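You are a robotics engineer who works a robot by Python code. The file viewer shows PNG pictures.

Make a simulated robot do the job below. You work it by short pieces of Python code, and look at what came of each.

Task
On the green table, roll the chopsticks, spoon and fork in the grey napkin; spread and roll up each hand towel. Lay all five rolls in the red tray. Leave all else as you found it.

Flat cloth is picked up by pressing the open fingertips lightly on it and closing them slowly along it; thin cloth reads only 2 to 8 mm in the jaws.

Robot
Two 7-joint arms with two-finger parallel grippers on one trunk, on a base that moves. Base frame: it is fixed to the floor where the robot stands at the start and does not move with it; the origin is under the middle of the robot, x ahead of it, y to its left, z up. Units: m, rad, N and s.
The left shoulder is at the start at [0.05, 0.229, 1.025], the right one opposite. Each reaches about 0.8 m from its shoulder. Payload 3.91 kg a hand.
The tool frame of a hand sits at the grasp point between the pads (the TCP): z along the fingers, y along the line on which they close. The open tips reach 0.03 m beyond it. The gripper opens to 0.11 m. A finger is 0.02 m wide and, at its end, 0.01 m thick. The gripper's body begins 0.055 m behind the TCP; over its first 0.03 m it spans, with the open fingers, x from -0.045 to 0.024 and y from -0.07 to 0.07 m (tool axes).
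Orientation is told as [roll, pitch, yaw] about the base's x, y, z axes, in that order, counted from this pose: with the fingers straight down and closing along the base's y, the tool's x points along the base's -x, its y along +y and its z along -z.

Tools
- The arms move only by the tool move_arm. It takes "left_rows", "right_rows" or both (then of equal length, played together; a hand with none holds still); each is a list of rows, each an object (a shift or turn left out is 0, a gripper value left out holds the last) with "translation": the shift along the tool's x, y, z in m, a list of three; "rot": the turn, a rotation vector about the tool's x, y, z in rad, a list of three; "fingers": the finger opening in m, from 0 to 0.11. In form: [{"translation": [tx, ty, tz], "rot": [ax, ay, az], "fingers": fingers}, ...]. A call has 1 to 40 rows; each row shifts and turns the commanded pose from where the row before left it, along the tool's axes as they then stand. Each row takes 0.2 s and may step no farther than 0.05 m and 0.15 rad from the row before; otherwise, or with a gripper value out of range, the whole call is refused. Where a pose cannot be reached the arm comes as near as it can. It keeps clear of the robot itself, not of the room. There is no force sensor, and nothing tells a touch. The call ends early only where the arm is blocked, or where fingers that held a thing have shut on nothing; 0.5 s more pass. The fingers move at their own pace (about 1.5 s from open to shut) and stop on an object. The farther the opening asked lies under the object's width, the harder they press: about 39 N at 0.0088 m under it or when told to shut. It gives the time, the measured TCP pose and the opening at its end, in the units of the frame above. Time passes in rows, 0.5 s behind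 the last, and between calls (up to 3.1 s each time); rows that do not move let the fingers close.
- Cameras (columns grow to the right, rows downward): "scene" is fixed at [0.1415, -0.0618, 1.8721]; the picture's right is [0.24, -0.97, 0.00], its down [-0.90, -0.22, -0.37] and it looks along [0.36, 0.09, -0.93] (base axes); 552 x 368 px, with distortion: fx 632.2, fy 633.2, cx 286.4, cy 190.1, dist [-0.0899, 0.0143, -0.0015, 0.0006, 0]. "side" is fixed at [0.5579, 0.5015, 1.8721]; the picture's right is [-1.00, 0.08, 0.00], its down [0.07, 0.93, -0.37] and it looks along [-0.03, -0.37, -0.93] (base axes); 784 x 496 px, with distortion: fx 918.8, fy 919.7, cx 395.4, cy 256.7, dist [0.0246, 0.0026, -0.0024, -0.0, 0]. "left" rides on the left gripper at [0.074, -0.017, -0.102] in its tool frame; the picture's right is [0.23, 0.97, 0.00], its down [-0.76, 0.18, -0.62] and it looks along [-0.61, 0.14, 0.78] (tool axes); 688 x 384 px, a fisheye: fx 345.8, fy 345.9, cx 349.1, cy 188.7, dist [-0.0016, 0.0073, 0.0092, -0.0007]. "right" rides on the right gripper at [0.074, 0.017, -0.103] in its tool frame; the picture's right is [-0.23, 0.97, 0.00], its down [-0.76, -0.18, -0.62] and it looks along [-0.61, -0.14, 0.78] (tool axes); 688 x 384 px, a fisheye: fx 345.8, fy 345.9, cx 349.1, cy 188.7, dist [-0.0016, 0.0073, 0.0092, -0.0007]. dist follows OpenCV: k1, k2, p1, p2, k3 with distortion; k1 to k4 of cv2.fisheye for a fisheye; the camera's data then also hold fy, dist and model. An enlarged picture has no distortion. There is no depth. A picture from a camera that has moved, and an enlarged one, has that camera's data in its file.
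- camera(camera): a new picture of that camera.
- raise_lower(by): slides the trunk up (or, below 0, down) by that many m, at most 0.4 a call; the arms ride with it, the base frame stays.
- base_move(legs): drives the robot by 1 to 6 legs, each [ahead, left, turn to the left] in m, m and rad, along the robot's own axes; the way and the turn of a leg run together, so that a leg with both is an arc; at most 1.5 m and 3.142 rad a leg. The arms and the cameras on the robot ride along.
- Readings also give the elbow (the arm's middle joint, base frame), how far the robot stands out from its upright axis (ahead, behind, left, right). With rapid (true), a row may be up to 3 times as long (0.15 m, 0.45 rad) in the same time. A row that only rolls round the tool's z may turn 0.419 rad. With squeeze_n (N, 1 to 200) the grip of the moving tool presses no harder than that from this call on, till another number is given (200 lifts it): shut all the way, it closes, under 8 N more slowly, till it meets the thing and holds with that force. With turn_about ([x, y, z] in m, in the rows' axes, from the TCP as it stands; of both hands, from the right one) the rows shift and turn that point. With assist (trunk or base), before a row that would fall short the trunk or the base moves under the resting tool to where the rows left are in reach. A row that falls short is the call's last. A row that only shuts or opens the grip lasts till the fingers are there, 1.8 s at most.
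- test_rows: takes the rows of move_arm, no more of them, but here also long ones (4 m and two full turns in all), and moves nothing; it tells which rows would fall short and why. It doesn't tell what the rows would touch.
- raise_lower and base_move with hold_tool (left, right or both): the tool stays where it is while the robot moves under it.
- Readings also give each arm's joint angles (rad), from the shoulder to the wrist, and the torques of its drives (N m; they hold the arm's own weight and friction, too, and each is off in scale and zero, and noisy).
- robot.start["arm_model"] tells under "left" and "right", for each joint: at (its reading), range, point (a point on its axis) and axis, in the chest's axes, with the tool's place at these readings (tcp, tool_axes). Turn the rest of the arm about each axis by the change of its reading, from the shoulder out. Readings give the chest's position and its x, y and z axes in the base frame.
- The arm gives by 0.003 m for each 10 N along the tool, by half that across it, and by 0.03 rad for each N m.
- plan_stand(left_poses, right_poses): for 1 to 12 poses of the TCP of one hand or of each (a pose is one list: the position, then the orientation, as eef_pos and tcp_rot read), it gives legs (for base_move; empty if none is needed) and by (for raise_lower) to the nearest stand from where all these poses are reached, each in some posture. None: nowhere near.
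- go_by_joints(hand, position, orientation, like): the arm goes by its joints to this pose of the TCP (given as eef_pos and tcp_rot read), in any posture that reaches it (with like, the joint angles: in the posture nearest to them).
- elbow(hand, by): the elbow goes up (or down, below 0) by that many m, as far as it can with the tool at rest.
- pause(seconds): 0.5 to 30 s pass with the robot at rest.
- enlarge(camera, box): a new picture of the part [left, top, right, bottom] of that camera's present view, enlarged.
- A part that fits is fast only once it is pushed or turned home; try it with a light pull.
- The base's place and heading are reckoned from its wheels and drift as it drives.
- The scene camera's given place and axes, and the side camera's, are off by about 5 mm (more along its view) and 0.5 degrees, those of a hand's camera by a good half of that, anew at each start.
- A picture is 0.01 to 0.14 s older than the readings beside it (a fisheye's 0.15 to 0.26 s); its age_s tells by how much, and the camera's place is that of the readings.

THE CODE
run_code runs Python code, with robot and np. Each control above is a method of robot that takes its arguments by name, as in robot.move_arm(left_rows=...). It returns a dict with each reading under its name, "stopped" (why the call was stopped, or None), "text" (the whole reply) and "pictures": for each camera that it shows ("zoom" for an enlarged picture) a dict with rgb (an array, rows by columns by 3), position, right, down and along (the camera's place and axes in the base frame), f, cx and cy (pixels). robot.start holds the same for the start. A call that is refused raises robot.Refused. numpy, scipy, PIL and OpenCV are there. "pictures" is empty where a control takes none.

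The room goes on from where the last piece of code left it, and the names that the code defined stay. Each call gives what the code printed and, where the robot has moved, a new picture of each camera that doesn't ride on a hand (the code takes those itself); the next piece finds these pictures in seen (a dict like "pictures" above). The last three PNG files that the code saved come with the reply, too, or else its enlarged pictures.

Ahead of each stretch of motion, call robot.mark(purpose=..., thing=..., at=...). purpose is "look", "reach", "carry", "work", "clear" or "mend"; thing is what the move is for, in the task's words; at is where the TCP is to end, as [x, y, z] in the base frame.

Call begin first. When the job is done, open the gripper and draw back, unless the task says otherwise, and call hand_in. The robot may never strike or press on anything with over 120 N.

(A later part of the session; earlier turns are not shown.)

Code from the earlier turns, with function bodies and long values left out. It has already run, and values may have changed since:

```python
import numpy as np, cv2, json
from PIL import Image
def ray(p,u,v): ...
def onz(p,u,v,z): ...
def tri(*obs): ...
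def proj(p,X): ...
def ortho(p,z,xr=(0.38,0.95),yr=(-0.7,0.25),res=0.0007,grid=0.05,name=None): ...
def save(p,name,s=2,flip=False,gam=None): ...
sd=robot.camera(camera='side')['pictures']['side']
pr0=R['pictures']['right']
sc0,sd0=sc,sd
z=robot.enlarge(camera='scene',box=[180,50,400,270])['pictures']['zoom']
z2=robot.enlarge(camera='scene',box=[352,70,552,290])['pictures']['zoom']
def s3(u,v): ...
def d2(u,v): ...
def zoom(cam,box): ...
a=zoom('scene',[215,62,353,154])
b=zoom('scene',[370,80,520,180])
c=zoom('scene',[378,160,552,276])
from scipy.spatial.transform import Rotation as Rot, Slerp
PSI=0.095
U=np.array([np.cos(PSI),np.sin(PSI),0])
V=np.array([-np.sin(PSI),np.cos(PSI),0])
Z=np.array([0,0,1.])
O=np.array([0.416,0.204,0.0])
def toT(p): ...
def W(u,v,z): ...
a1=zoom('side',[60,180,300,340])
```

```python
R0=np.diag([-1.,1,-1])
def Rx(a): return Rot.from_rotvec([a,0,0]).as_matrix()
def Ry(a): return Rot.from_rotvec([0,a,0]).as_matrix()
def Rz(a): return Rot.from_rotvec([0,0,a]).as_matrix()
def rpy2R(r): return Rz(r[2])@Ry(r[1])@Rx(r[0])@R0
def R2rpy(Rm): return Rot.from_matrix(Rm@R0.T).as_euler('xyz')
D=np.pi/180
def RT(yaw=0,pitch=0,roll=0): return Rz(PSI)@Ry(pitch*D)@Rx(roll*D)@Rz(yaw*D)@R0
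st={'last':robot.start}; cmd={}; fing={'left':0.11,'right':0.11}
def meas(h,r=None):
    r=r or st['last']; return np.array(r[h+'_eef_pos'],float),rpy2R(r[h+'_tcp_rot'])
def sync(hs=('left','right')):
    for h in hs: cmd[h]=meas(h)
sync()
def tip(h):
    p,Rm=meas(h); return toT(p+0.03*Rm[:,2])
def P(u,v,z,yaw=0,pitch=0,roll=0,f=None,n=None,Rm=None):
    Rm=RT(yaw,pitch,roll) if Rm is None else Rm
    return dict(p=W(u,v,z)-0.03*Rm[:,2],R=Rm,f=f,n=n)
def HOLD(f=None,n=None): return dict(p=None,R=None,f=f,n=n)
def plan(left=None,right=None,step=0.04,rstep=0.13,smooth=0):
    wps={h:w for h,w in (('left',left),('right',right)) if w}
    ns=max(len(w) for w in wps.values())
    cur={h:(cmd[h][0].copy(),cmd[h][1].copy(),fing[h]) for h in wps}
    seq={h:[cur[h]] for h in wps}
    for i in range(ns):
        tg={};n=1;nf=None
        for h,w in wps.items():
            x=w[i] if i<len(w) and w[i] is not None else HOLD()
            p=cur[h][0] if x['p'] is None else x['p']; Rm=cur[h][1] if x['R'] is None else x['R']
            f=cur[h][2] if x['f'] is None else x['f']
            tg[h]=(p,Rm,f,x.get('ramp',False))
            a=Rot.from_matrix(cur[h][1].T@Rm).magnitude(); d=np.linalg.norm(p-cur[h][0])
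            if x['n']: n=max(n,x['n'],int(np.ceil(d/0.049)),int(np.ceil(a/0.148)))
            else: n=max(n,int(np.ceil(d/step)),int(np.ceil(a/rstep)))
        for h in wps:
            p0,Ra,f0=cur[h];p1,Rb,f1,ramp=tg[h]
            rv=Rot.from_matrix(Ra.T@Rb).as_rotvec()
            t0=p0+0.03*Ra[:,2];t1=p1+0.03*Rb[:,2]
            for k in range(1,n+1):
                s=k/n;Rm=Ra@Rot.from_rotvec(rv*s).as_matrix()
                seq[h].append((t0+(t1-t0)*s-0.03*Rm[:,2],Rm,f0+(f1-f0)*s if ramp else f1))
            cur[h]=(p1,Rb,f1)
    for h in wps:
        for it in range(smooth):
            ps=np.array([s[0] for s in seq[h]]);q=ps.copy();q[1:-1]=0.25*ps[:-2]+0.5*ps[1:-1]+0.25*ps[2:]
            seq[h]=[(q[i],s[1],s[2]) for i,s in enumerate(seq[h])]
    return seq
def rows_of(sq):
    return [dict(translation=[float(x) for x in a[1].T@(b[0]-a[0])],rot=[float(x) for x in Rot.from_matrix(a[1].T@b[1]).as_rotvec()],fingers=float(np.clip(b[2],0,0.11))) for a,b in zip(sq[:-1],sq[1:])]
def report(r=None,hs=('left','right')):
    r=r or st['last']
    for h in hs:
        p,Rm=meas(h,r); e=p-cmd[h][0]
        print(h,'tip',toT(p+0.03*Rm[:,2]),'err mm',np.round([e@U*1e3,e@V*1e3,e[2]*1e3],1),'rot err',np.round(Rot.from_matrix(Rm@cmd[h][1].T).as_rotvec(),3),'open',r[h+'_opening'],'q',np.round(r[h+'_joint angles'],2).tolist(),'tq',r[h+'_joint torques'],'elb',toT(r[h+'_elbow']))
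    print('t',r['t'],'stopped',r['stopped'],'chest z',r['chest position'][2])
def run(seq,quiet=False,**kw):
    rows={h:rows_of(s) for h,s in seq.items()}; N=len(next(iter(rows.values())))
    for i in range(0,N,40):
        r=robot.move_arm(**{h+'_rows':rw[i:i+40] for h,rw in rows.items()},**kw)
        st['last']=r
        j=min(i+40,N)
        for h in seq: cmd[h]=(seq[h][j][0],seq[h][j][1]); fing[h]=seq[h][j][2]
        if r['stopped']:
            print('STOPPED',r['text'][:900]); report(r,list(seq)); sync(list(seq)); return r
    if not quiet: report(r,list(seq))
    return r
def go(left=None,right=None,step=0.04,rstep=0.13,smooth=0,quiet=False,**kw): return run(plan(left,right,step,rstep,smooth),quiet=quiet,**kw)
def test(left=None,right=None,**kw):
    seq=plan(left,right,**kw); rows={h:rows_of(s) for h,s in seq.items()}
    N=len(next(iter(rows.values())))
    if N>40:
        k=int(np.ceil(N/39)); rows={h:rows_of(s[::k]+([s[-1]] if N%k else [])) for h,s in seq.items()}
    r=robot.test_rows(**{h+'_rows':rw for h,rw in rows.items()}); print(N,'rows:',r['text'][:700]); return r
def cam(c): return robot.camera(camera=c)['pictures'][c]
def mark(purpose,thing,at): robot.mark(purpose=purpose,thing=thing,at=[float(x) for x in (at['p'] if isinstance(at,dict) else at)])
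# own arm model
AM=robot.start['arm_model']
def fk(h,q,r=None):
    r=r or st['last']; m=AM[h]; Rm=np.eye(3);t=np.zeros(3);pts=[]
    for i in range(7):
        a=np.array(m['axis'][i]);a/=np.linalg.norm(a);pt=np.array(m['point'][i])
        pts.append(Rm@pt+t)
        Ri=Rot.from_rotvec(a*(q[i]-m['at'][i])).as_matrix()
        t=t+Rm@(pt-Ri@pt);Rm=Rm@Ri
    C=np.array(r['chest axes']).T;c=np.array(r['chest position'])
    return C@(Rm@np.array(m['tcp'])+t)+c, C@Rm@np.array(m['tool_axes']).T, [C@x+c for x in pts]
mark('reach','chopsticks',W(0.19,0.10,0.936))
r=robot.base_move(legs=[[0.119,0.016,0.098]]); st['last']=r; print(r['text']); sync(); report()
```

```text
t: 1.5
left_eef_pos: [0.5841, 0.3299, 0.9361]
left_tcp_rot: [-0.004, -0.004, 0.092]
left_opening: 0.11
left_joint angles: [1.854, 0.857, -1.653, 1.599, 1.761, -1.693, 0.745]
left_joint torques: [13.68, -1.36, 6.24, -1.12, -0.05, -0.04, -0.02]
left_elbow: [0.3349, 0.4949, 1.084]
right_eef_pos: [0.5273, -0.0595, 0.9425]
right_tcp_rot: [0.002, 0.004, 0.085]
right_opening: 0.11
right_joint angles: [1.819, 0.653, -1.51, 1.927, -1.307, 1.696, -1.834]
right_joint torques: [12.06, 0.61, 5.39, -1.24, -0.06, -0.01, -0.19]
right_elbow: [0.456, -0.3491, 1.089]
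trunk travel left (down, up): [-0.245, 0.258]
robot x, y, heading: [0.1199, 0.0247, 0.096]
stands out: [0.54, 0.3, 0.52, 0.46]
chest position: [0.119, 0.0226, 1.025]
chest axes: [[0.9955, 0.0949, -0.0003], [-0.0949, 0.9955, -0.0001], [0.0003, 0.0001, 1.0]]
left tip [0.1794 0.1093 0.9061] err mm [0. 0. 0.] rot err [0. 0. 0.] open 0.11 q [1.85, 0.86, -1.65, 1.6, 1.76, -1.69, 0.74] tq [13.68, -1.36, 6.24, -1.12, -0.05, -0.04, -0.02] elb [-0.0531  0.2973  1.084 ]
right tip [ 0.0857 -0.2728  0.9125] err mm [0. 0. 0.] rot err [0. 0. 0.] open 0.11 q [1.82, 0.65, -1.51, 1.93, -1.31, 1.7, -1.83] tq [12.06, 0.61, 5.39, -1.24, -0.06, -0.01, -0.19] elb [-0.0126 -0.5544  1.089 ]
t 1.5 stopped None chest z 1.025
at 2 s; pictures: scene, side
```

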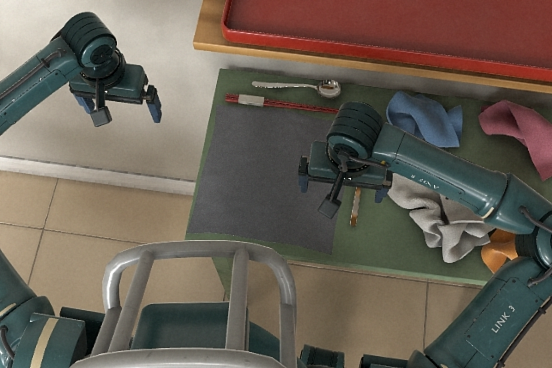

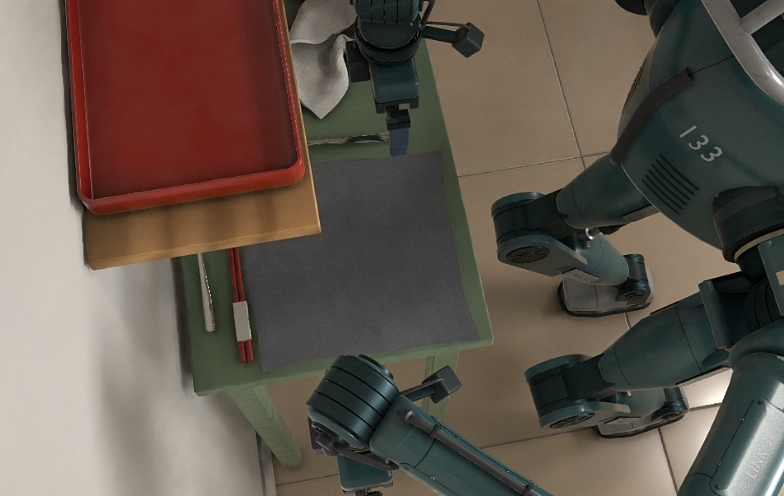

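```python
ZT=0.80
def orthoT(p,z=None,ur=(-0.04,0.40),vr=(-0.74,0.04),res=0.0006,grid=0.05,name=None,gam=None,pts=None):
    z=ZT if z is None else z
    us=np.arange(ur[1],ur[0],-res); vs=np.arange(vr[1],vr[0],-res)
    Vv,Uu=np.meshgrid(vs,us)
    X=O+Uu[...,None]*U+Vv[...,None]*V+z*Z
    uv=proj(p,X).astype(np.float32)
    im=cv2.remap(p['rgb'],uv[...,0],uv[...,1],cv2.INTER_CUBIC)
    if gam: im=(255*(im/255.)**gam).astype(np.uint8)
    if grid:
        ov=im.copy()
        xs=np.arange(np.ceil(ur[0]/grid)*grid,ur[1],grid); ys=np.arange(np.ceil(vr[0]/grid)*grid,vr[1],grid)
        for x in xs: r=int(round((ur[1]-x)/res)); cv2.line(ov,(0,r),(im.shape[1],r),(255,255,0),1)
        for y in ys: c=int(round((vr[1]-y)/res)); cv2.line(ov,(c,0),(c,im.shape[0]),(255,255,0),1)
        im=cv2.addWeighted(im,0.8,ov,0.2,0)
        for x in xs: r=int(round((ur[1]-x)/res)); cv2.putText(im,'%.2f'%x,(2,r-2),0,0.45,(255,255,0),1)
        for y in ys: c=int(round((vr[1]-y)/res)); cv2.putText(im,'%.2f'%y,(c+2,12),0,0.45,(255,255,0),1)
    for q in pts or []:
        cv2.drawMarker(im,(int(round((vr[1]-q[1])/res)),int(round((ur[1]-q[0])/res))),(0,255,255),cv2.MARKER_CROSS,10,1)
    if name: Image.fromarray(im).save(name)
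    return im
def fingerpts(h,r=None):
    r=r or st['last']; p,Rm=meas(h,r); w=r[h+'_opening']/2
    return np.array([p+Rm@np.array([x,s*(w+t),0.03]) for s in (-1,1) for x,t in ((-.01,0),(.01,0),(.01,.01),(-.01,.01))])
def overlay(p,name,s=2,X=None,gam=0.8):
    im=(255*(p['rgb']/255.)**gam).astype(np.uint8)
    im=np.array(Image.fromarray(im).resize((int(im.shape[1]*s),int(im.shape[0]*s)),Image.LANCZOS))
    if X is not None:
        for q in proj(p,X):
            if abs(q).max()<5000: cv2.circle(im,(int(round((q[0]+.5)*s-.5)),int(round((q[1]+.5)*s-.5))),2,(255,0,0),-1)
    Image.fromarray(im).save(name)
pl1=cam('left');pr1=cam('right');r1=st['last']
overlay(pl1,'l.png',2,fingerpts('left'));overlay(pr1,'r.png',2,fingerpts('right'))
sd1=cam('side');sc1=cam('scene')
zz=zoom('side',[330,100,510,215]);overlay(zz,'z1.png',1.5,fingerpts('right'))
```

```text
at 2 s; pictures: l.png, r.png, z1.png
```

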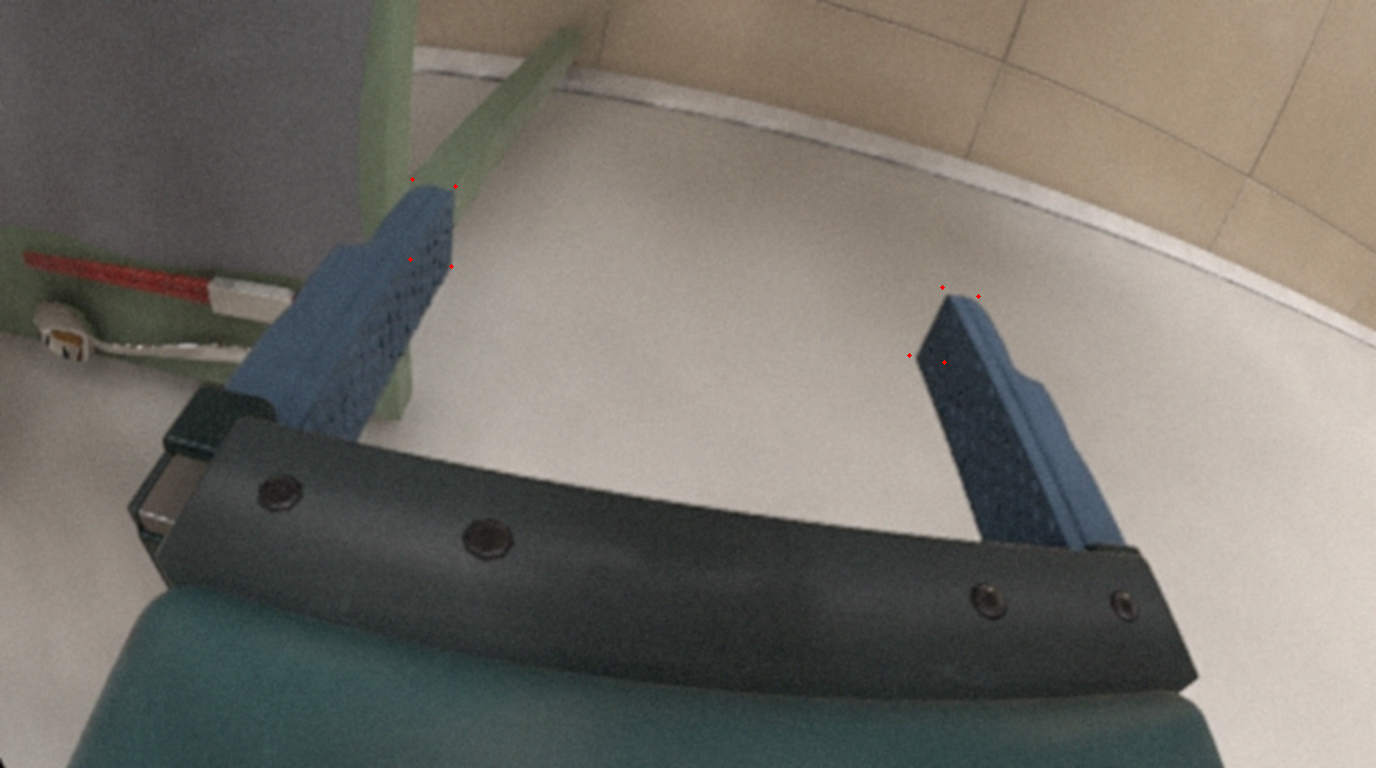

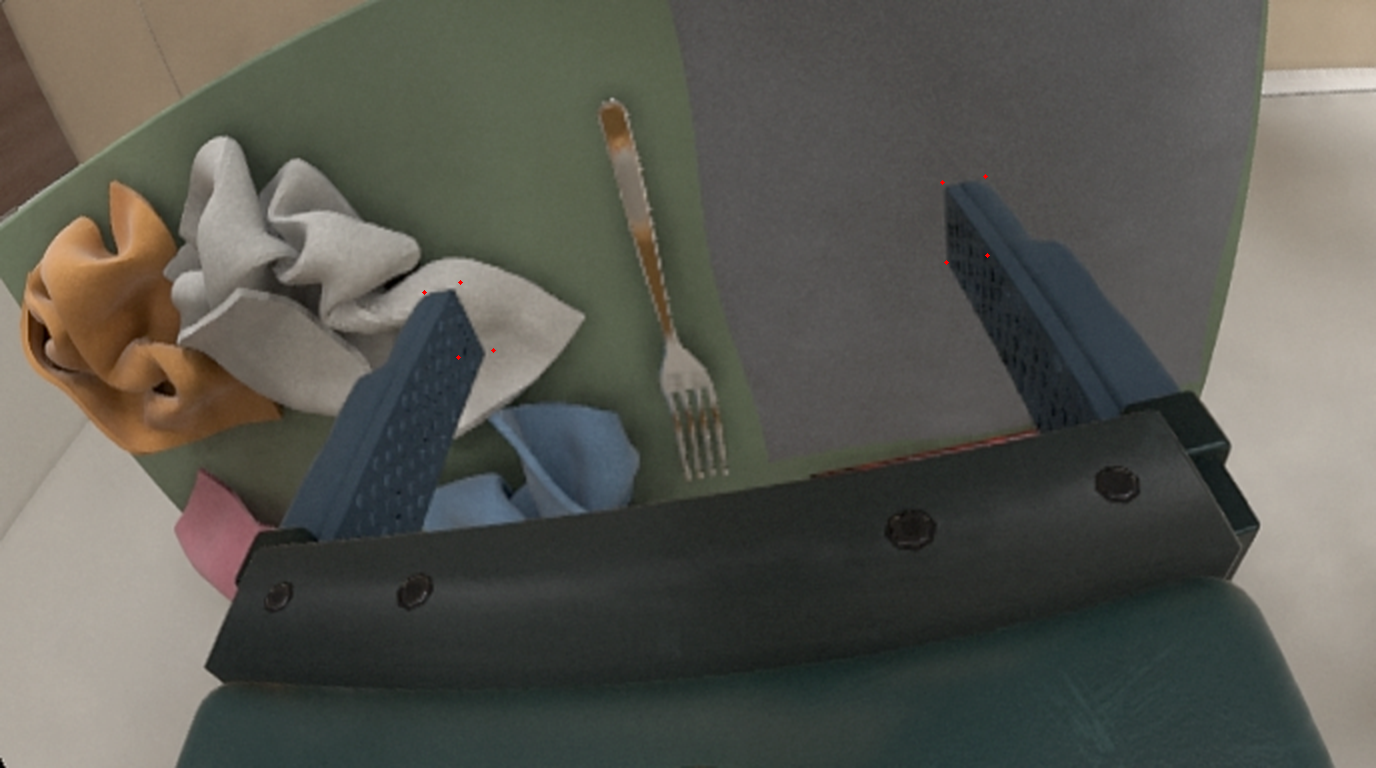

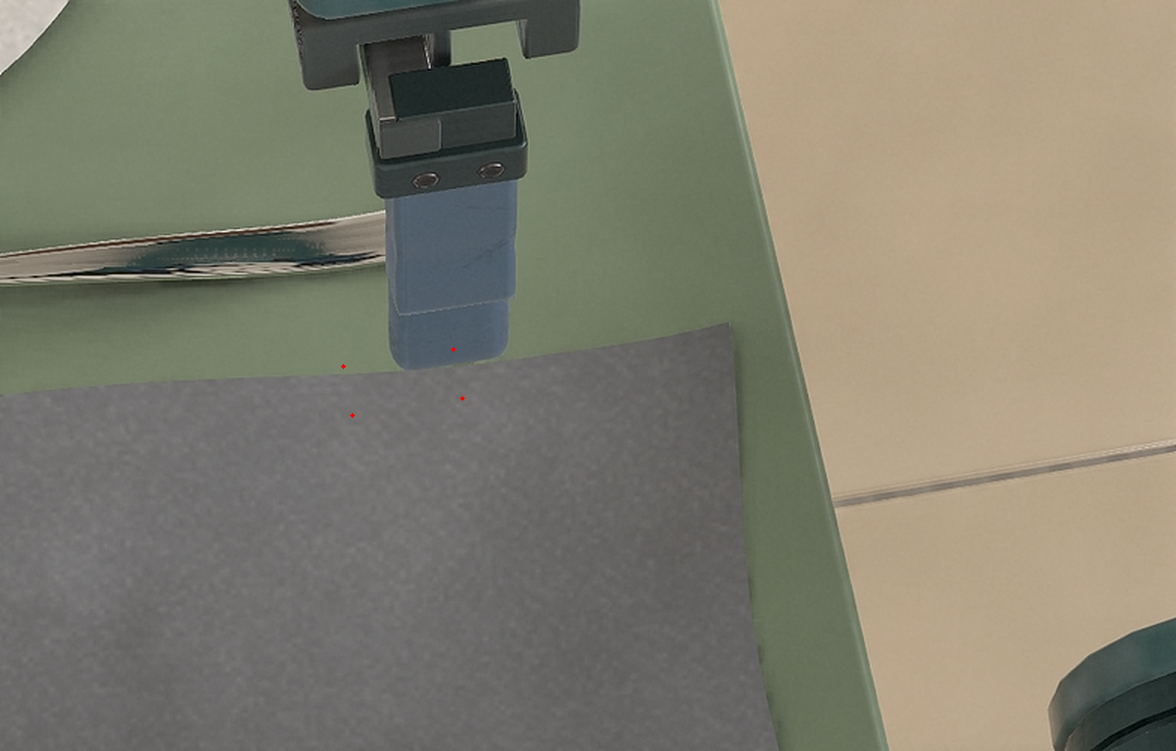

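```python
Lw=[P(0.20,0.07,0.85,yaw=-30,f=0.036),P(0.25,-0.01,0.845,yaw=-60,pitch=-2),P(0.295,-0.095,0.835,yaw=-90,pitch=-3)]
Rw=[P(0.10,-0.295,0.895,f=0.036),P(0.115,-0.32,0.878),P(0.125,-0.335,0.865)]
test(Lw,Rw)
mark('reach','chopsticks',Lw[-1])
go(Lw,Rw,smooth=1)
pl2=cam('left');pr2=cam('right');r2=st['last']
overlay(pl2,'l.png',2,fingerpts('left'));overlay(pr2,'r.png',2,fingerpts('right'))
```

```text
15 rows: every row is in reach
left tip [ 0.2954 -0.0948  0.8347] err mm [ 0.3  0.3 -0.3] rot err [-0.002 -0.002 -0.004] open 0.0365 q [1.66, 0.11, -1.65, 0.84, 1.65, -1.54, -0.84] tq [17.96, 0.45, 4.87, -0.6, -0.18, 0.09, 0.02] elb [0.0468 0.091  1.0499]
right tip [ 0.1254 -0.3344  0.8648] err mm [ 0.5  0.6 -0.2] rot err [0.002 0.004 0.001] open 0.0357 q [1.72, 0.79, -1.56, 1.86, -1.44, 1.65, -2.07] tq [11.75, 0.62, 5.93, -0.34, -0.15, -0.08, -0.25] elb [-0.033  -0.5884  1.0581]
t 5.0 stopped None chest z 1.0237
at 5 s; pictures: scene, side, l.png, r.png
```

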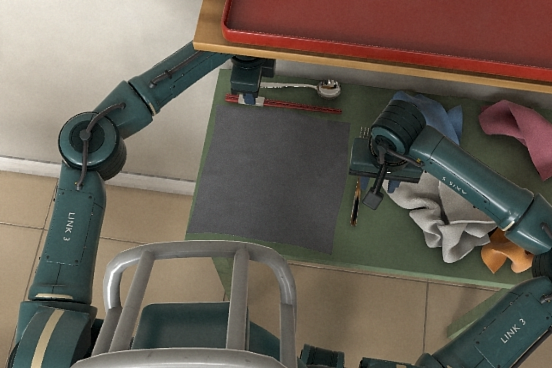

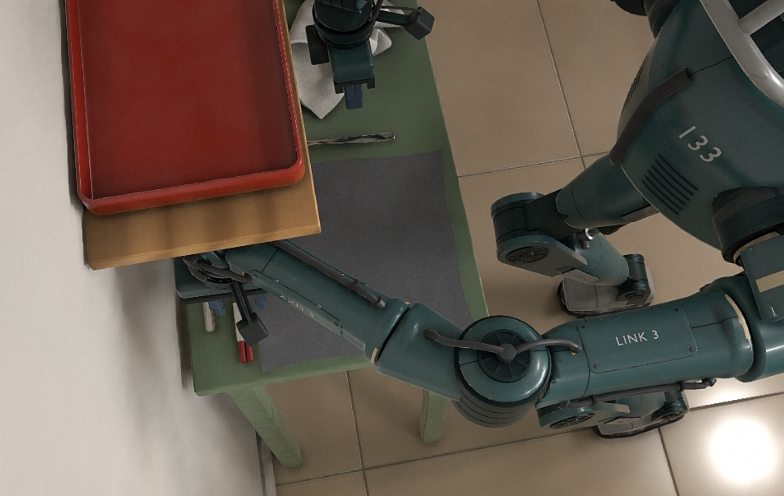

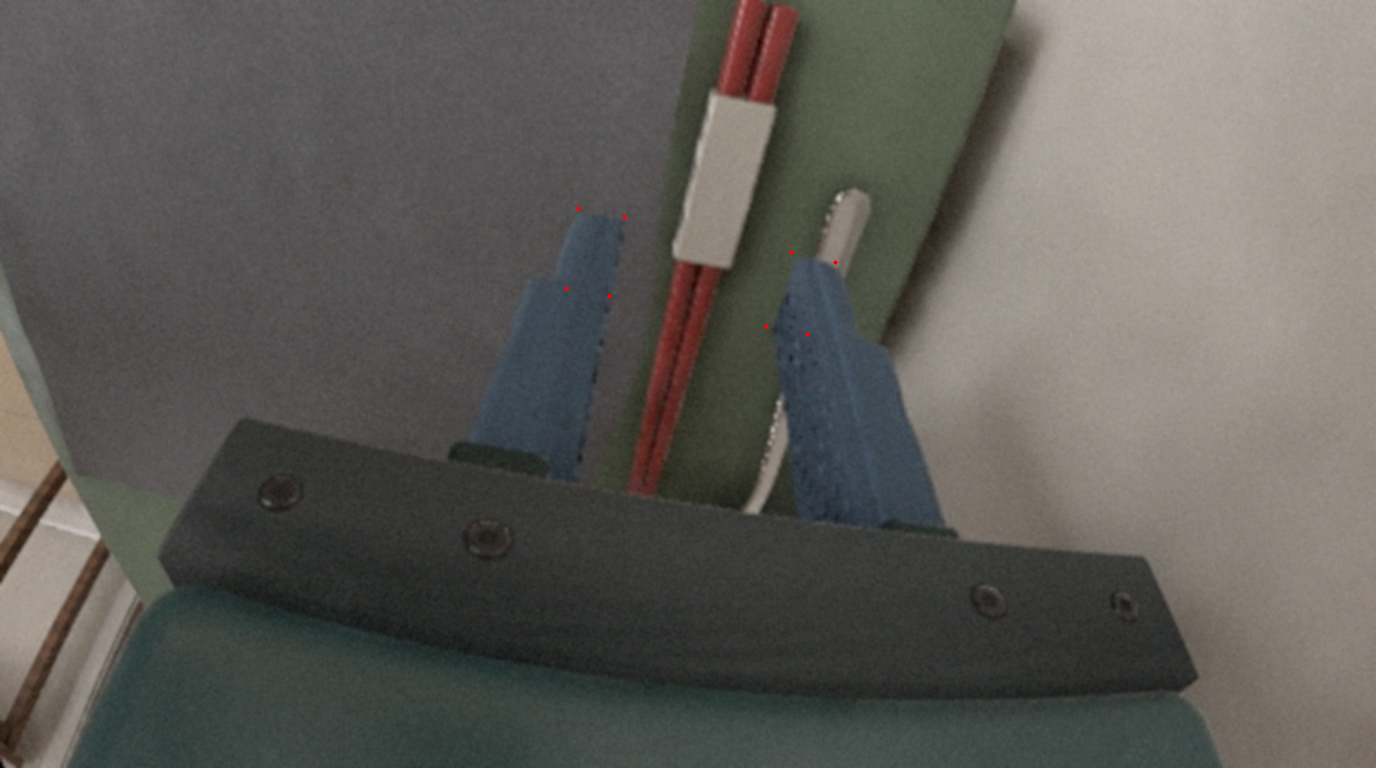

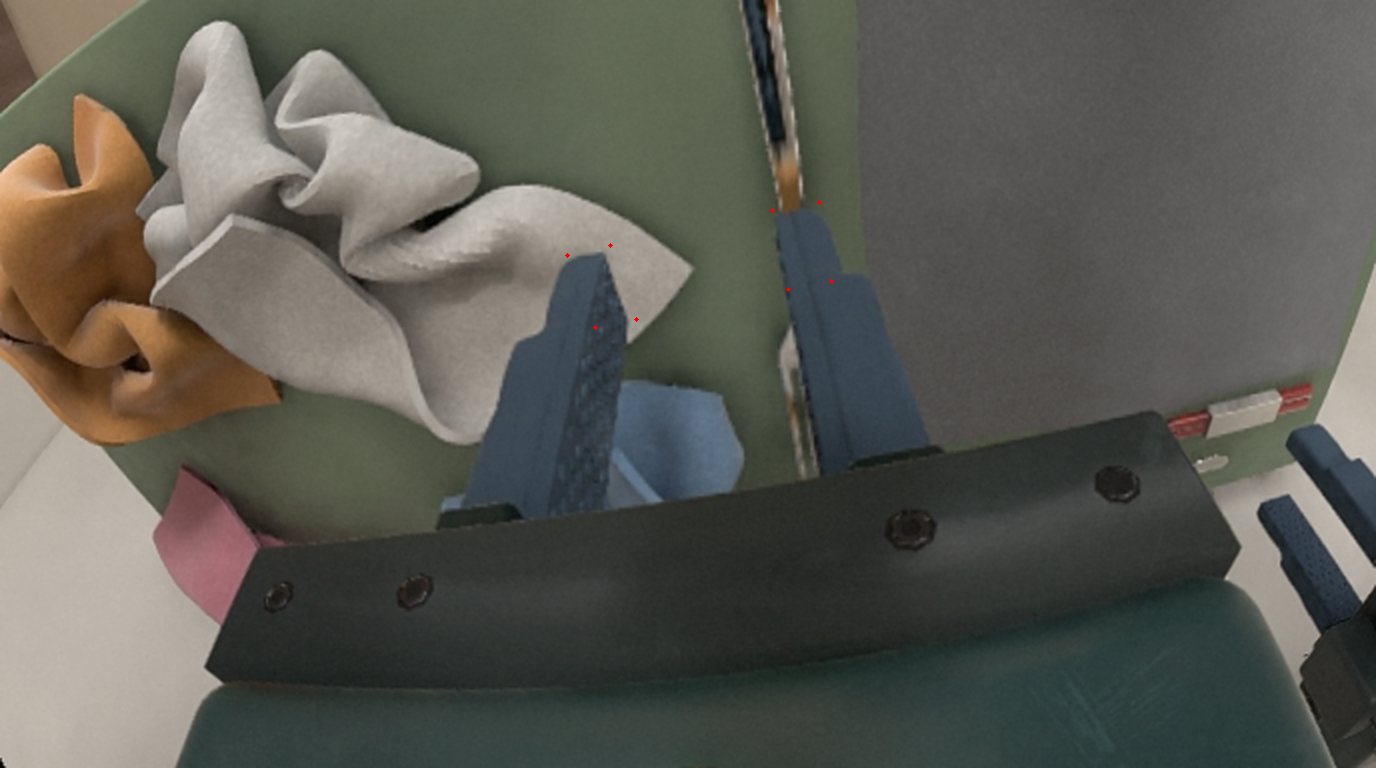

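```python
def o2(p,u,v,s=2): return (p,(u+0.5)/s-0.5,(v+0.5)/s-0.5)
def T(*obs):
    x,e=tri(*obs); return toT(x),e
print('sleeve near right top',T(o2(pl1,211,279),o2(pl2,675,258)))
print('sleeve far right top',T(o2(pl1,212,313),o2(pl2,729,268)))
print('sleeve far right top R',T(o2(pr2,1212,437),o2(pl2,729,268)))
print('white corner',T(o2(pr1,585,317),o2(pr2,694,269)))
print('napkin far right',T(o2(pr1,768,461),o2(pl2,76,474)))
print('fork end',T((pr0,408,170),o2(pr1,612,99)))
print('orange corner',T(o2(pr1,280,419),o2(pr2,281,404)))
print('orange corner2',T(o2(pr1,112,180),o2(pr2,79,94)))
print('pink corner',T(o2(pr1,200,468),o2(pr2,184,464)))
print('white top corner',T(o2(pr1,238,289),o2(pr2,232,214)))
sc2=zoom('scene',[200,50,360,160])
print('table corner',T(o2(pl1,403,418),s3(660,206)))
print('spoon end',T(o2(pl2,853,189),s3(755,250)),T(o2(pl2,853,189),o2(pr2,1229,458)))
print('nap far right sc',T(o2(pr1,768,461),s3(1050,369)))
print('white sc',T(o2(pr2,694,269),s3(1140,546)))
overlay(sc2,'z1.png',2,fingerpts('left'))
```

```text
sleeve near right top (array([ 0.297 , -0.1174,  0.7846]), [0.0017, 0.0017])
sleeve far right top (array([ 0.3115, -0.1136,  0.7933]), [0.0011, 0.0011])
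sleeve far right top R (array([ 0.3084, -0.1113,  0.7963]), [0.0025, 0.0025])
white corner (array([ 0.1692, -0.347 ,  0.7835]), [0.001, 0.001])
napkin far right (array([ 0.1323, -0.2281,  0.878 ]), [0.0551, 0.0551])
fork end (array([ 0.0742, -0.3052,  0.7841]), [0.0005, 0.0005])
orange corner (array([ 0.2165, -0.5994,  0.739 ]), [0.0009, 0.0009])
orange corner2 (array([ 0.02  , -0.5778,  0.7712]), [0.0001, 0.0001])
pink corner (array([ 0.2549, -0.7405,  0.7252]), [0.0008, 0.0008])
white top corner (array([ 0.0885, -0.4783,  0.8245]), [0.0005, 0.0005])
table corner (array([ 0.3717, -0.0071,  0.7854]), [0.0057, 0.0057])
spoon end (array([ 0.333 , -0.0766,  0.814 ]), [0.0025, 0.0025]) (array([ 0.339 , -0.0835,  0.7886]), [0.0016, 0.0016])
nap far right sc (array([ 0.3076, -0.2812,  0.7564]), [0.0038, 0.0038])
white sc (array([ 0.2036, -0.3531,  0.7238]), [0.002, 0.002])
at 5 s; pictures: z1.png
```

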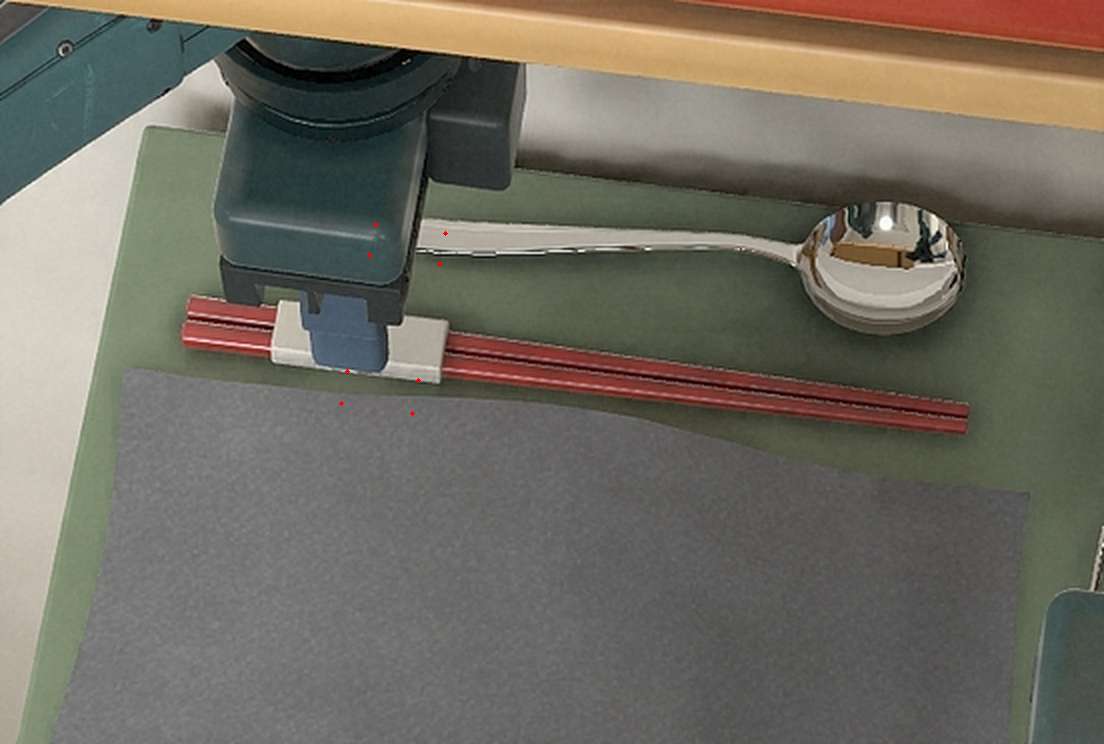

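```python
from scipy.optimize import least_squares
def adj(p,d,base=None,dp=None):
    q=dict(p); A=np.array([p['right'],p['down'],p['along']],float).T
    A2=A@Rot.from_rotvec(d[3:6]).as_matrix(); pos=np.array(p['position'],float)+A@d[:3]
    if dp is not None: pos=pos+dp[:3]; A2=Rot.from_rotvec(dp[3:6]).as_matrix()@A2
    if base is not None: Rb=Rz(base[2]); pos=Rb@pos+np.array([base[0],base[1],0]); A2=Rb@A2
    q['position']=pos;q['right'],q['down'],q['along']=A2.T; return q
OBS=[] # cam, picture key, picture, point, u, v, sigma
PICS={}
def ob(c,key,p,name,u,v,s=2,sig=0.8):
    PICS.setdefault(key,c); OBS.append((c,key,p,name,(u+.5)/s-.5,(v+.5)/s-.5,sig))
for n,(u,v) in dict(tFL=(660,206),nFL=(651,316),forkE=(1059,677),spE=(755,250),wC=(1140,546),shT=(581,125),tNL=(555,725),foot=(715,935),nFR=(1050,369),nNL=(561,700),oC=(1461,560)).items(): ob('scene','sc',sc0,n,u,v,3,0.7)
for n,(u,v) in dict(tFL=(390,783),nFL=(526,743),forkE=(792,272),spE=(421,664),wC=(642,238),shT=(640,452),nNR=(883,301),foot=(865,884),tNL=(988,682),nNL=(961,679)).items(): ob('side','sd',sd0,n,u,v,2,1.0 if n not in('foot','tNL') else 2.5)
ob('scene','sc',sc2,'slFR',447,321,2,2);ob('scene','sc',sc2,'slNR',442,366,2,2);ob('scene','sc',sc2,'chT',968,418,2,2)
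ob('right','pr0',pr0,'nNR',427,108,1);ob('right','pr0',pr0,'forkE',408,170,1);ob('right','pr0',pr0,'tNL',665,40,1,2)
for n,(u,v) in dict(wC=(585,317),nFR=(768,461),forkE=(612,99),oC=(280,419),chT=(811,477)).items(): ob('right','pr1',pr1,n,u,v,2,1.0)
for n,(u,v) in dict(wC=(694,269),oC=(281,404),slFR=(1212,437),spE=(1229,458)).items(): ob('right','pr2',pr2,n,u,v,2,1.0)
for n,(u,v) in dict(slNR=(211,279),slFR=(212,313),chT=(24,259)).items(): ob('left','pl1',pl1,n,u,v,2,1.0)
for n,(u,v) in dict(slNR=(675,258),slFR=(729,268),spE=(853,189),nNR=(76,474)).items(): ob('left','pl2',pl2,n,u,v,2,1.0)
KNOWN={}
def toolpt(h,r,x): p,Rm=meas(h,r); return p+Rm@np.array(x)
KNOWN['fR1']=toolpt('right',r1,[0,0.055+0.0085,0.028]); ob('side','sd',zz,'fR1',452,366,1.5,3)
KNOWN['fL2']=toolpt('left',r2,[0,-0.0182-0.0085,0.028]); ob('scene','sc',sc2,'fL2',350,370,2,3)
# inner tip corners seen by each hand's own camera
for h,key,p,r,pts in (('left','pl1',pl1,r1,[(452,189),(450,264),(949,294),(916,358)]),('right','pr1',pr1,r1,[(455,290),(485,352),(946,185),(947,262)])):
    for i,(x,s) in enumerate([(.0095,-1),(-.0095,-1),(.0095,1),(-.0095,1)]):
        nm=key+'f%d'%i; KNOWN[nm]=toolpt(h,r,[x,s*0.0555,0.029]); ob(h,'own',p,nm,*pts[i],2,2)
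HT=dict(tFL=(0,.002),tNL=(0,.002),nFL=(.001,.001),nFR=(.001,.001),nNL=(.001,.001),nNR=(.001,.001),forkE=(.003,.002),spE=(.003,.002),wC=(.004,.003),slFR=(.009,.002),slNR=(.009,.002),chT=(.003,.002),oC=(.006,.005))
def BA():
    cams=['scene','side','left','right']; keys=[k for k,c in PICS.items() if c in('left','right') and k!='own']
    names=sorted({o[3] for o in OBS}); X0={}
    for n in names:
        if n in KNOWN: X0[n]=KNOWN[n]
        elif n in HT: o=[o for o in OBS if o[3]==n][0]; X0[n]=onz(o[2],o[4],o[5],0.785)
        else: X0[n]=tri(*[(o[2],o[4],o[5]) for o in OBS if o[3]==n])[0]
    nb=24+6*len(keys)
    x0=np.concatenate([np.zeros(nb+3),[0.785]]+[X0[n] for n in names])
    def un(x): return {c:x[6*i:6*i+6] for i,c in enumerate(cams)},{k:x[24+6*i:30+6*i] for i,k in enumerate(keys)},x[nb:nb+3],x[nb+3],{n:x[nb+4+3*i:nb+7+3*i] for i,n in enumerate(names)}
    def res(x):
        C,K,b,zt,X=un(x);out=[]
        for c,key,p,n,u,v,sig in OBS:
            q=adj(p,C[c],b if key in('pr0','pl0') else None,K.get(key)); out+=list((proj(q,X[n])-[u,v])/sig)
        for c in cams: out+=list(C[c]/(np.array([.005,.005,.01,.007,.007,.007])*(1 if c in('scene','side') else .5)))
        for k in keys: out+=list(K[k]/np.array([.002]*3+[.004]*3))
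        out+=list(b/np.array([.004,.004,.005]))
        for n in names:
            if n in KNOWN: out+=list((X[n]-KNOWN[n])/(.0005 if n[0]=='p' else .0025))
            if n in HT: out.append((X[n][2]-zt-HT[n][0])/HT[n][1])
            if n=='foot': out.append(X[n][2]/.005)
        return np.array(out)
    s=least_squares(res,x0,x_scale=0.003,loss='soft_l1'); C,K,b,zt,X=un(s.x)
    cov=np.linalg.inv(s.jac.T@s.jac)
    print('zt',zt,'+-',np.sqrt(cov[nb+3,nb+3]),'cost',s.cost,'base',b)
    for c in cams: print(c,np.round(C[c],4))
    for k in keys: print(k,np.round(K[k],4))
    for n in names:
        if n not in KNOWN: print(n,toT(X[n]))
    rr=res(s.x)
    print([(o[1],o[3],np.round(rr[2*i:2*i+2],1).tolist()) for i,o in enumerate(OBS) if abs(rr[2*i:2*i+2]).max()>2])
    return C,zt
CAL,ZT=BA()
```

```text
zt 0.7845639842818289 +- 0.0023982066814662623 cost 19.76025656549382 base [ 0.00164089 -0.00049125  0.00098861]
scene [-0.0003  0.0068  0.0163 -0.0011  0.0031  0.0041]
side [-0.0077  0.0007  0.0225 -0.0013 -0.0009 -0.0022]
left [-0.0008 -0.0003  0.0008  0.0003  0.0003  0.0001]
right [ 0.0003 -0.0003  0.0001 -0.0016  0.0007  0.0006]
pr0 [ 0.0004 -0.0001  0.0003 -0.0004 -0.0007  0.0006]
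pr1 [ 0.0005 -0.0012  0.0016  0.0002 -0.0026  0.0006]
pr2 [-0.0002 -0.0007  0.0003 -0.0006 -0.0002 -0.0018]
pl1 [ 0.0002 -0.0002 -0.0001  0.0011  0.0002 -0.001 ]
pl2 [-0.0006  0.003  -0.0003  0.0013  0.0005  0.0004]
chT [ 0.3017 -0.262   0.7874]
foot [ 0.0405 -0.0482 -0.0022]
forkE [ 0.0749 -0.3054  0.7877]
nFL [ 0.2838 -0.022   0.7856]
nFR [ 0.2813 -0.2819  0.7856]
nNL [ 0.0212 -0.016   0.7856]
nNR [ 0.0191 -0.275   0.7857]
oC [ 0.1833 -0.5425  0.7921]
shT [ 0.1859 -0.0426  1.1352]
slFR [ 0.3094 -0.1106  0.7942]
slNR [ 0.2944 -0.1118  0.7912]
spE [ 0.3398 -0.0815  0.7872]
tFL [ 0.366  -0.0123  0.7848]
tNL [ 0.0058 -0.0145  0.7844]
wC [ 0.1672 -0.3467  0.789 ]
[('sd', 'foot', [0.7, -2.1]), ('pr1', 'chT', [0.0, 2.2]), ('pl1', 'slNR', [-1.1, 2.2])]
at 5 s; pictures: none, as the robot has not moved
```

```python
def cam(c): return adj(robot.camera(camera=c)['pictures'][c],CAL[c])
def zoom(c,box): return adj(robot.enlarge(camera=c,box=[int(b) for b in box])['pictures']['zoom'],CAL[c])
def zoomT(c,ur,vr,z=None,pad=4):
    p=adj(robot.start['pictures'][c],CAL[c]) if c in('scene','side') else cam(c)
    z=ZT if z is None else z
    q=proj(p,np.array([W(u,v,z) for u in ur for v in vr])); H,Wd=p['rgb'].shape[:2]
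    return zoom(c,[max(0,q[:,0].min()-pad),max(0,q[:,1].min()-pad),min(Wd,q[:,0].max()+pad),min(H,q[:,1].max()+pad)])
orthoT(adj(z,CAL['scene']),ZT+0.005,ur=(-0.02,0.40),vr=(-0.45,0.02),res=0.0005,name='o1.png')
orthoT(adj(pr1,CAL['right']),ZT+0.008,ur=(-0.02,0.40),vr=(-0.45,0.02),res=0.0005,name='o2.png')
orthoT(adj(pl2,CAL['left']),ZT+0.008,ur=(0.15,0.42),vr=(-0.30,0.02),res=0.0004,name='o3.png',grid=0.02)
```

```text
at 5 s; pictures: o1.png, o2.png, o3.png
```

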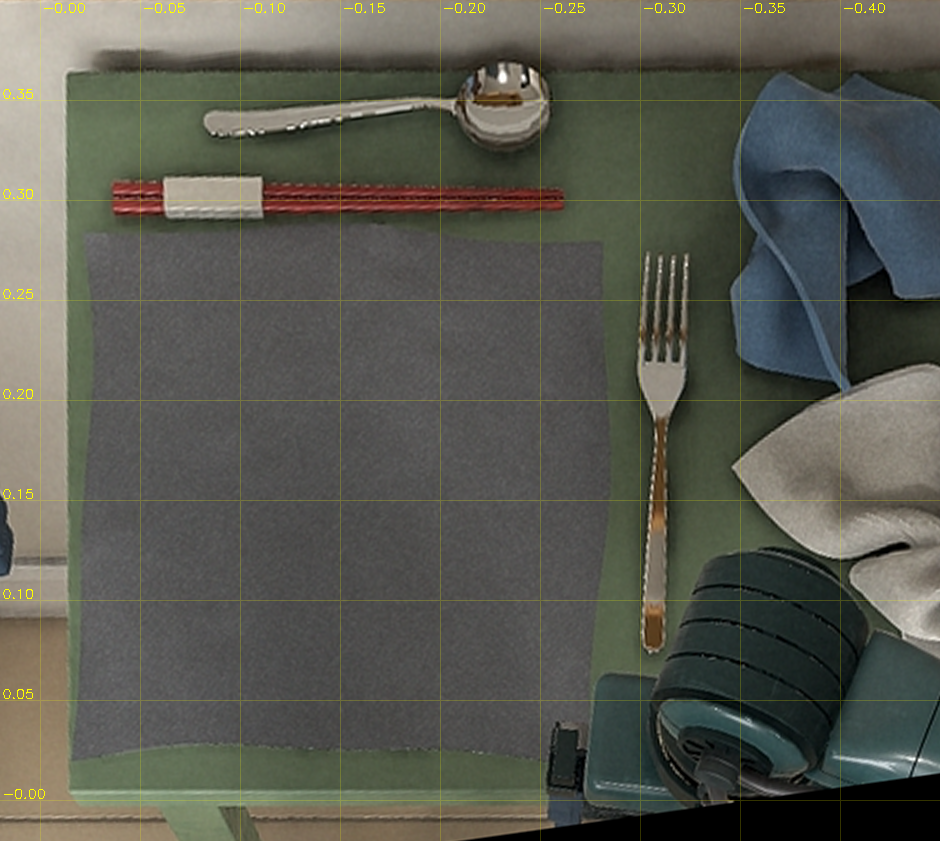

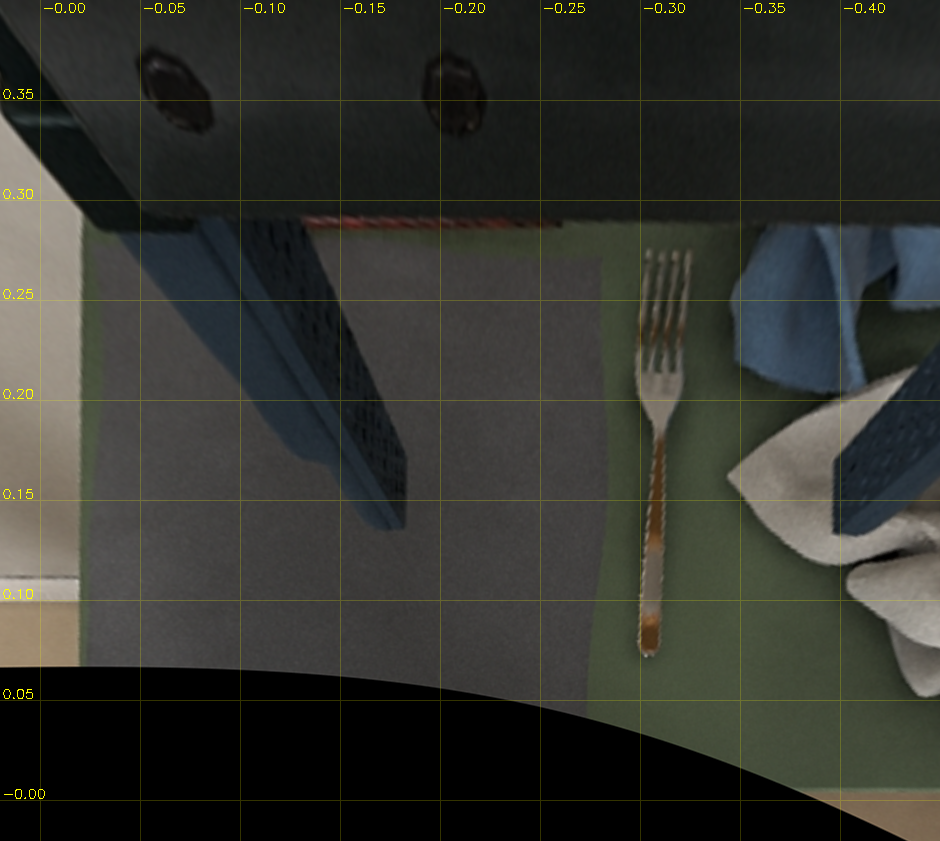

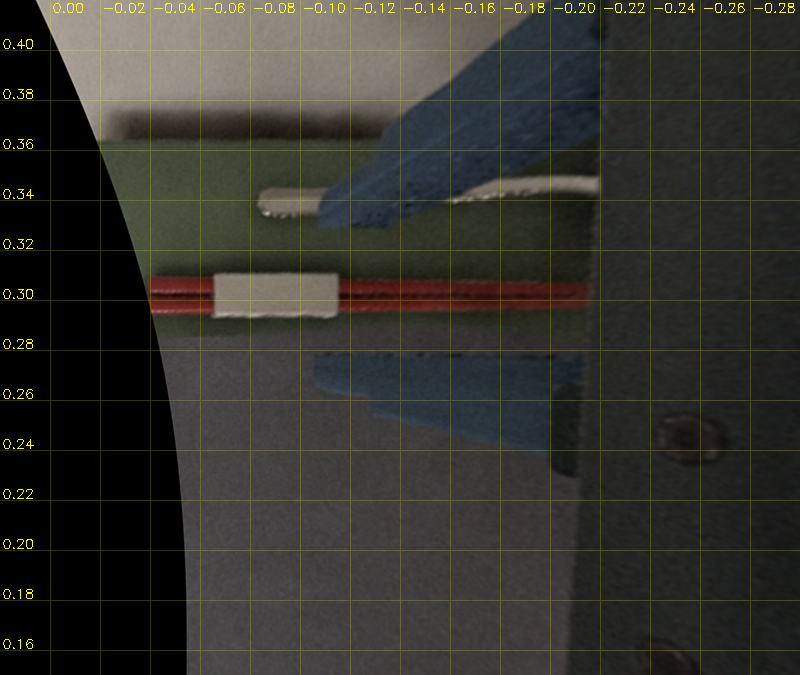

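```python
Lw=[P(0.3012,-0.103,0.815,yaw=-90,pitch=-2,f=0.032,n=2),P(0.3012,-0.103,0.797,yaw=-90,pitch=-2,n=1),P(0.3012,-0.103,0.7885,yaw=-90,pitch=-2,n=2)]
Rw=[P(0.16,-0.311,0.83,yaw=-1.5,f=0.028,n=2),P(0.165,-0.309,0.80,yaw=-1.5,n=1),P(0.165,-0.309,0.7885,yaw=-1.5,n=2)]
mark('reach','chopsticks and fork',Lw[-1])
go(Lw,Rw)
go([HOLD(f=0.0,n=1)],[HOLD(f=0.0,n=1)],squeeze_n=15)
pl3=cam('left');pr3=cam('right')
overlay(pl3,'l.png',1.5);overlay(pr3,'r.png',1.5)
```

```text
left tip [ 0.3014 -0.1023  0.7886] err mm [0.2 0.5 0.1] rot err [ 0.004  0.    -0.001] open 0.0325 q [1.58, 0.04, -1.66, 0.72, 1.62, -1.49, -0.89] tq [18.04, -0.5, 4.31, -0.89, -0.08, -0.04, -0.06] elb [0.0478 0.0696 1.0239]
right tip [ 0.1657 -0.3089  0.7884] err mm [ 0.8 -0.  -0.1] rot err [ 0.003  0.003 -0.001] open 0.0277 q [1.6, 0.66, -1.65, 1.69, -1.56, 1.5, -2.09] tq [13.3, 1.19, 6.5, 0.71, -0.15, -0.08, -0.18] elb [-0.0048 -0.5561  1.029 ]
t 6.5 stopped None chest z 1.0242
left tip [ 0.3014 -0.1025  0.7885] err mm [0.2 0.3 0. ] rot err [ 0.004  0.    -0.001] open 0.0161 q [1.58, 0.04, -1.66, 0.72, 1.62, -1.49, -0.89] tq [18.34, -0.09, 4.3, -0.57, -0.08, -0.02, -0.03] elb [0.0478 0.0696 1.0239]
right tip [ 0.1658 -0.3088  0.7882] err mm [ 0.8  0.1 -0.3] rot err [ 0.003  0.002 -0.001] open 0.0063 q [1.59, 0.66, -1.65, 1.69, -1.56, 1.5, -2.09] tq [13.5, 0.67, 6.32, 0.72, -0.02, -0.03, -0.23] elb [-0.0048 -0.5561  1.029 ]
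t 8.0 stopped None chest z 1.0242
at 8 s; pictures: scene, side, l.png, r.png
```

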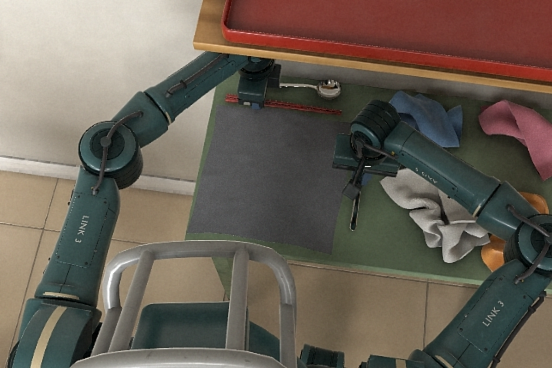

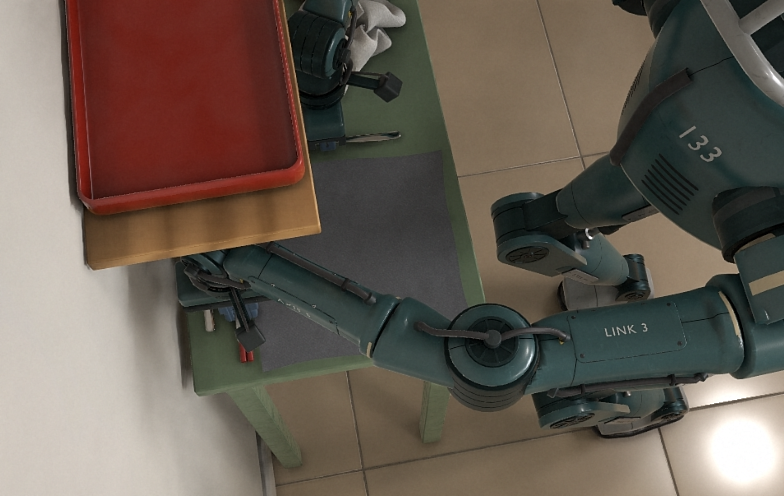

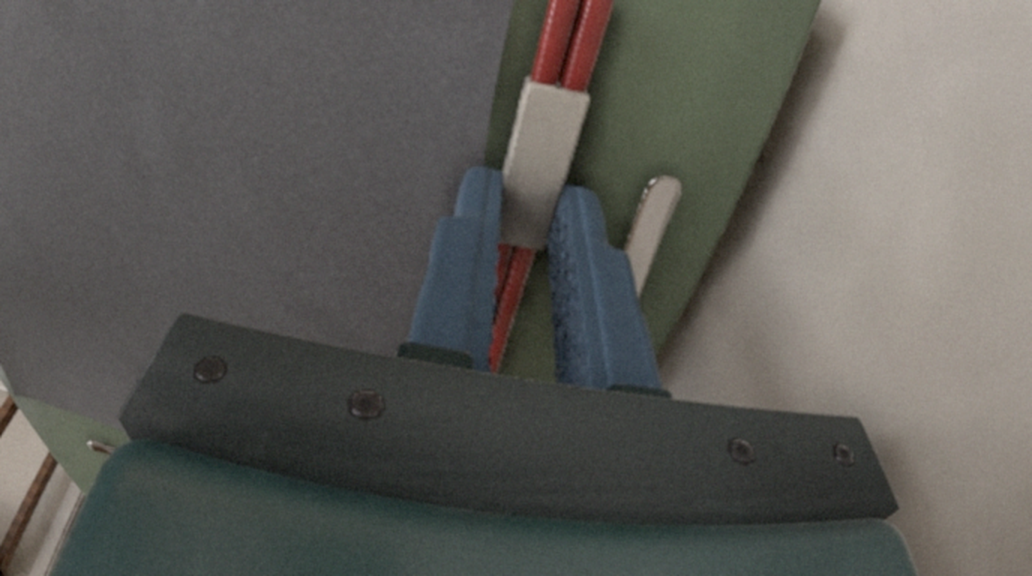

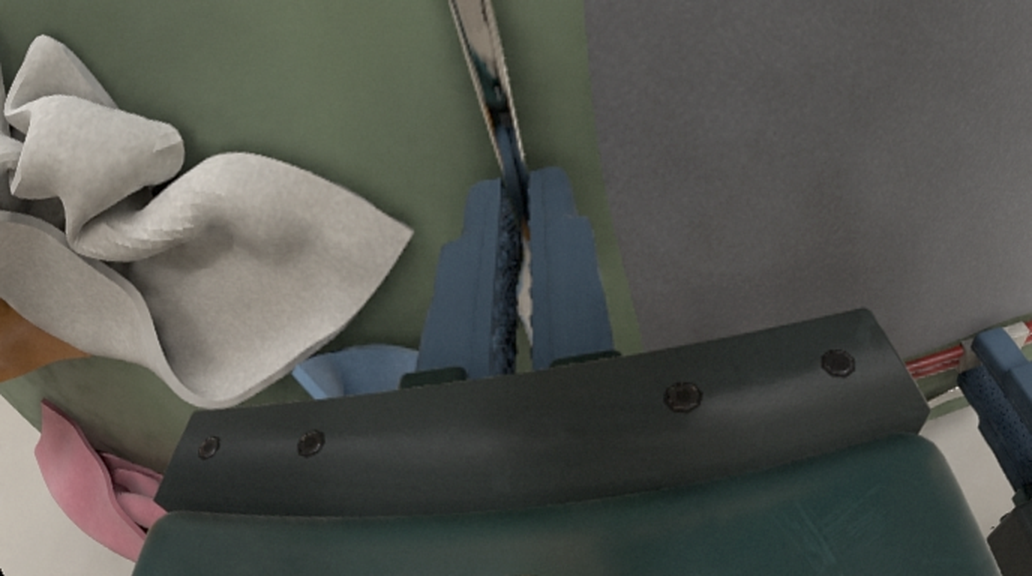

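```python
Lw=[P(0.295,-0.103,0.81,yaw=-90,pitch=-2,n=2),P(0.20,-0.104,0.82,yaw=-90,pitch=-1,n=3),P(0.105,-0.105,0.81,yaw=-90,n=3),P(0.099,-0.105,0.7905,yaw=-90,n=2)]
Rw=[P(0.158,-0.309,0.82,yaw=-1.5),P(0.125,-0.32,0.85,yaw=-10),P(0.112,-0.335,0.86,yaw=-28),P(0.11,-0.34,0.86,yaw=-35)]
mark('carry','chopsticks',Lw[-1])
go(Lw,Rw,smooth=0)
pl4=cam('left');pr4=cam('right')
overlay(pl4,'l.png',1.5);overlay(pr4,'r.png',1.5)
overlay(zoomT('scene',(0.0,0.38),(-0.45,0)),'z1.png',2)
```

```text
left tip [ 0.0994 -0.1047  0.7909] err mm [0.3 0.4 0.4] rot err [-0.003 -0.004  0.001] open 0.0161 q [1.63, 0.43, -1.68, 1.83, 1.6, -1.47, -0.17] tq [13.85, -0.54, 6.38, -0.63, -0.03, -0.1, -0.06] elb [0.0279 0.1862 1.0401]
right tip [ 0.1108 -0.34    0.8599] err mm [ 0.8 -0.1 -0.1] rot err [0.003 0.002 0.001] open 0.0063 q [1.72, 0.84, -1.58, 1.93, -1.44, 1.63, -1.43] tq [12.24, -0.55, 6.4, -0.57, -0.02, 0.07, -0.27] elb [-0.043  -0.5987  1.0579]
t 10.5 stopped None chest z 1.0249
at 10 s; pictures: scene, side, l.png, r.png, z1.png
```

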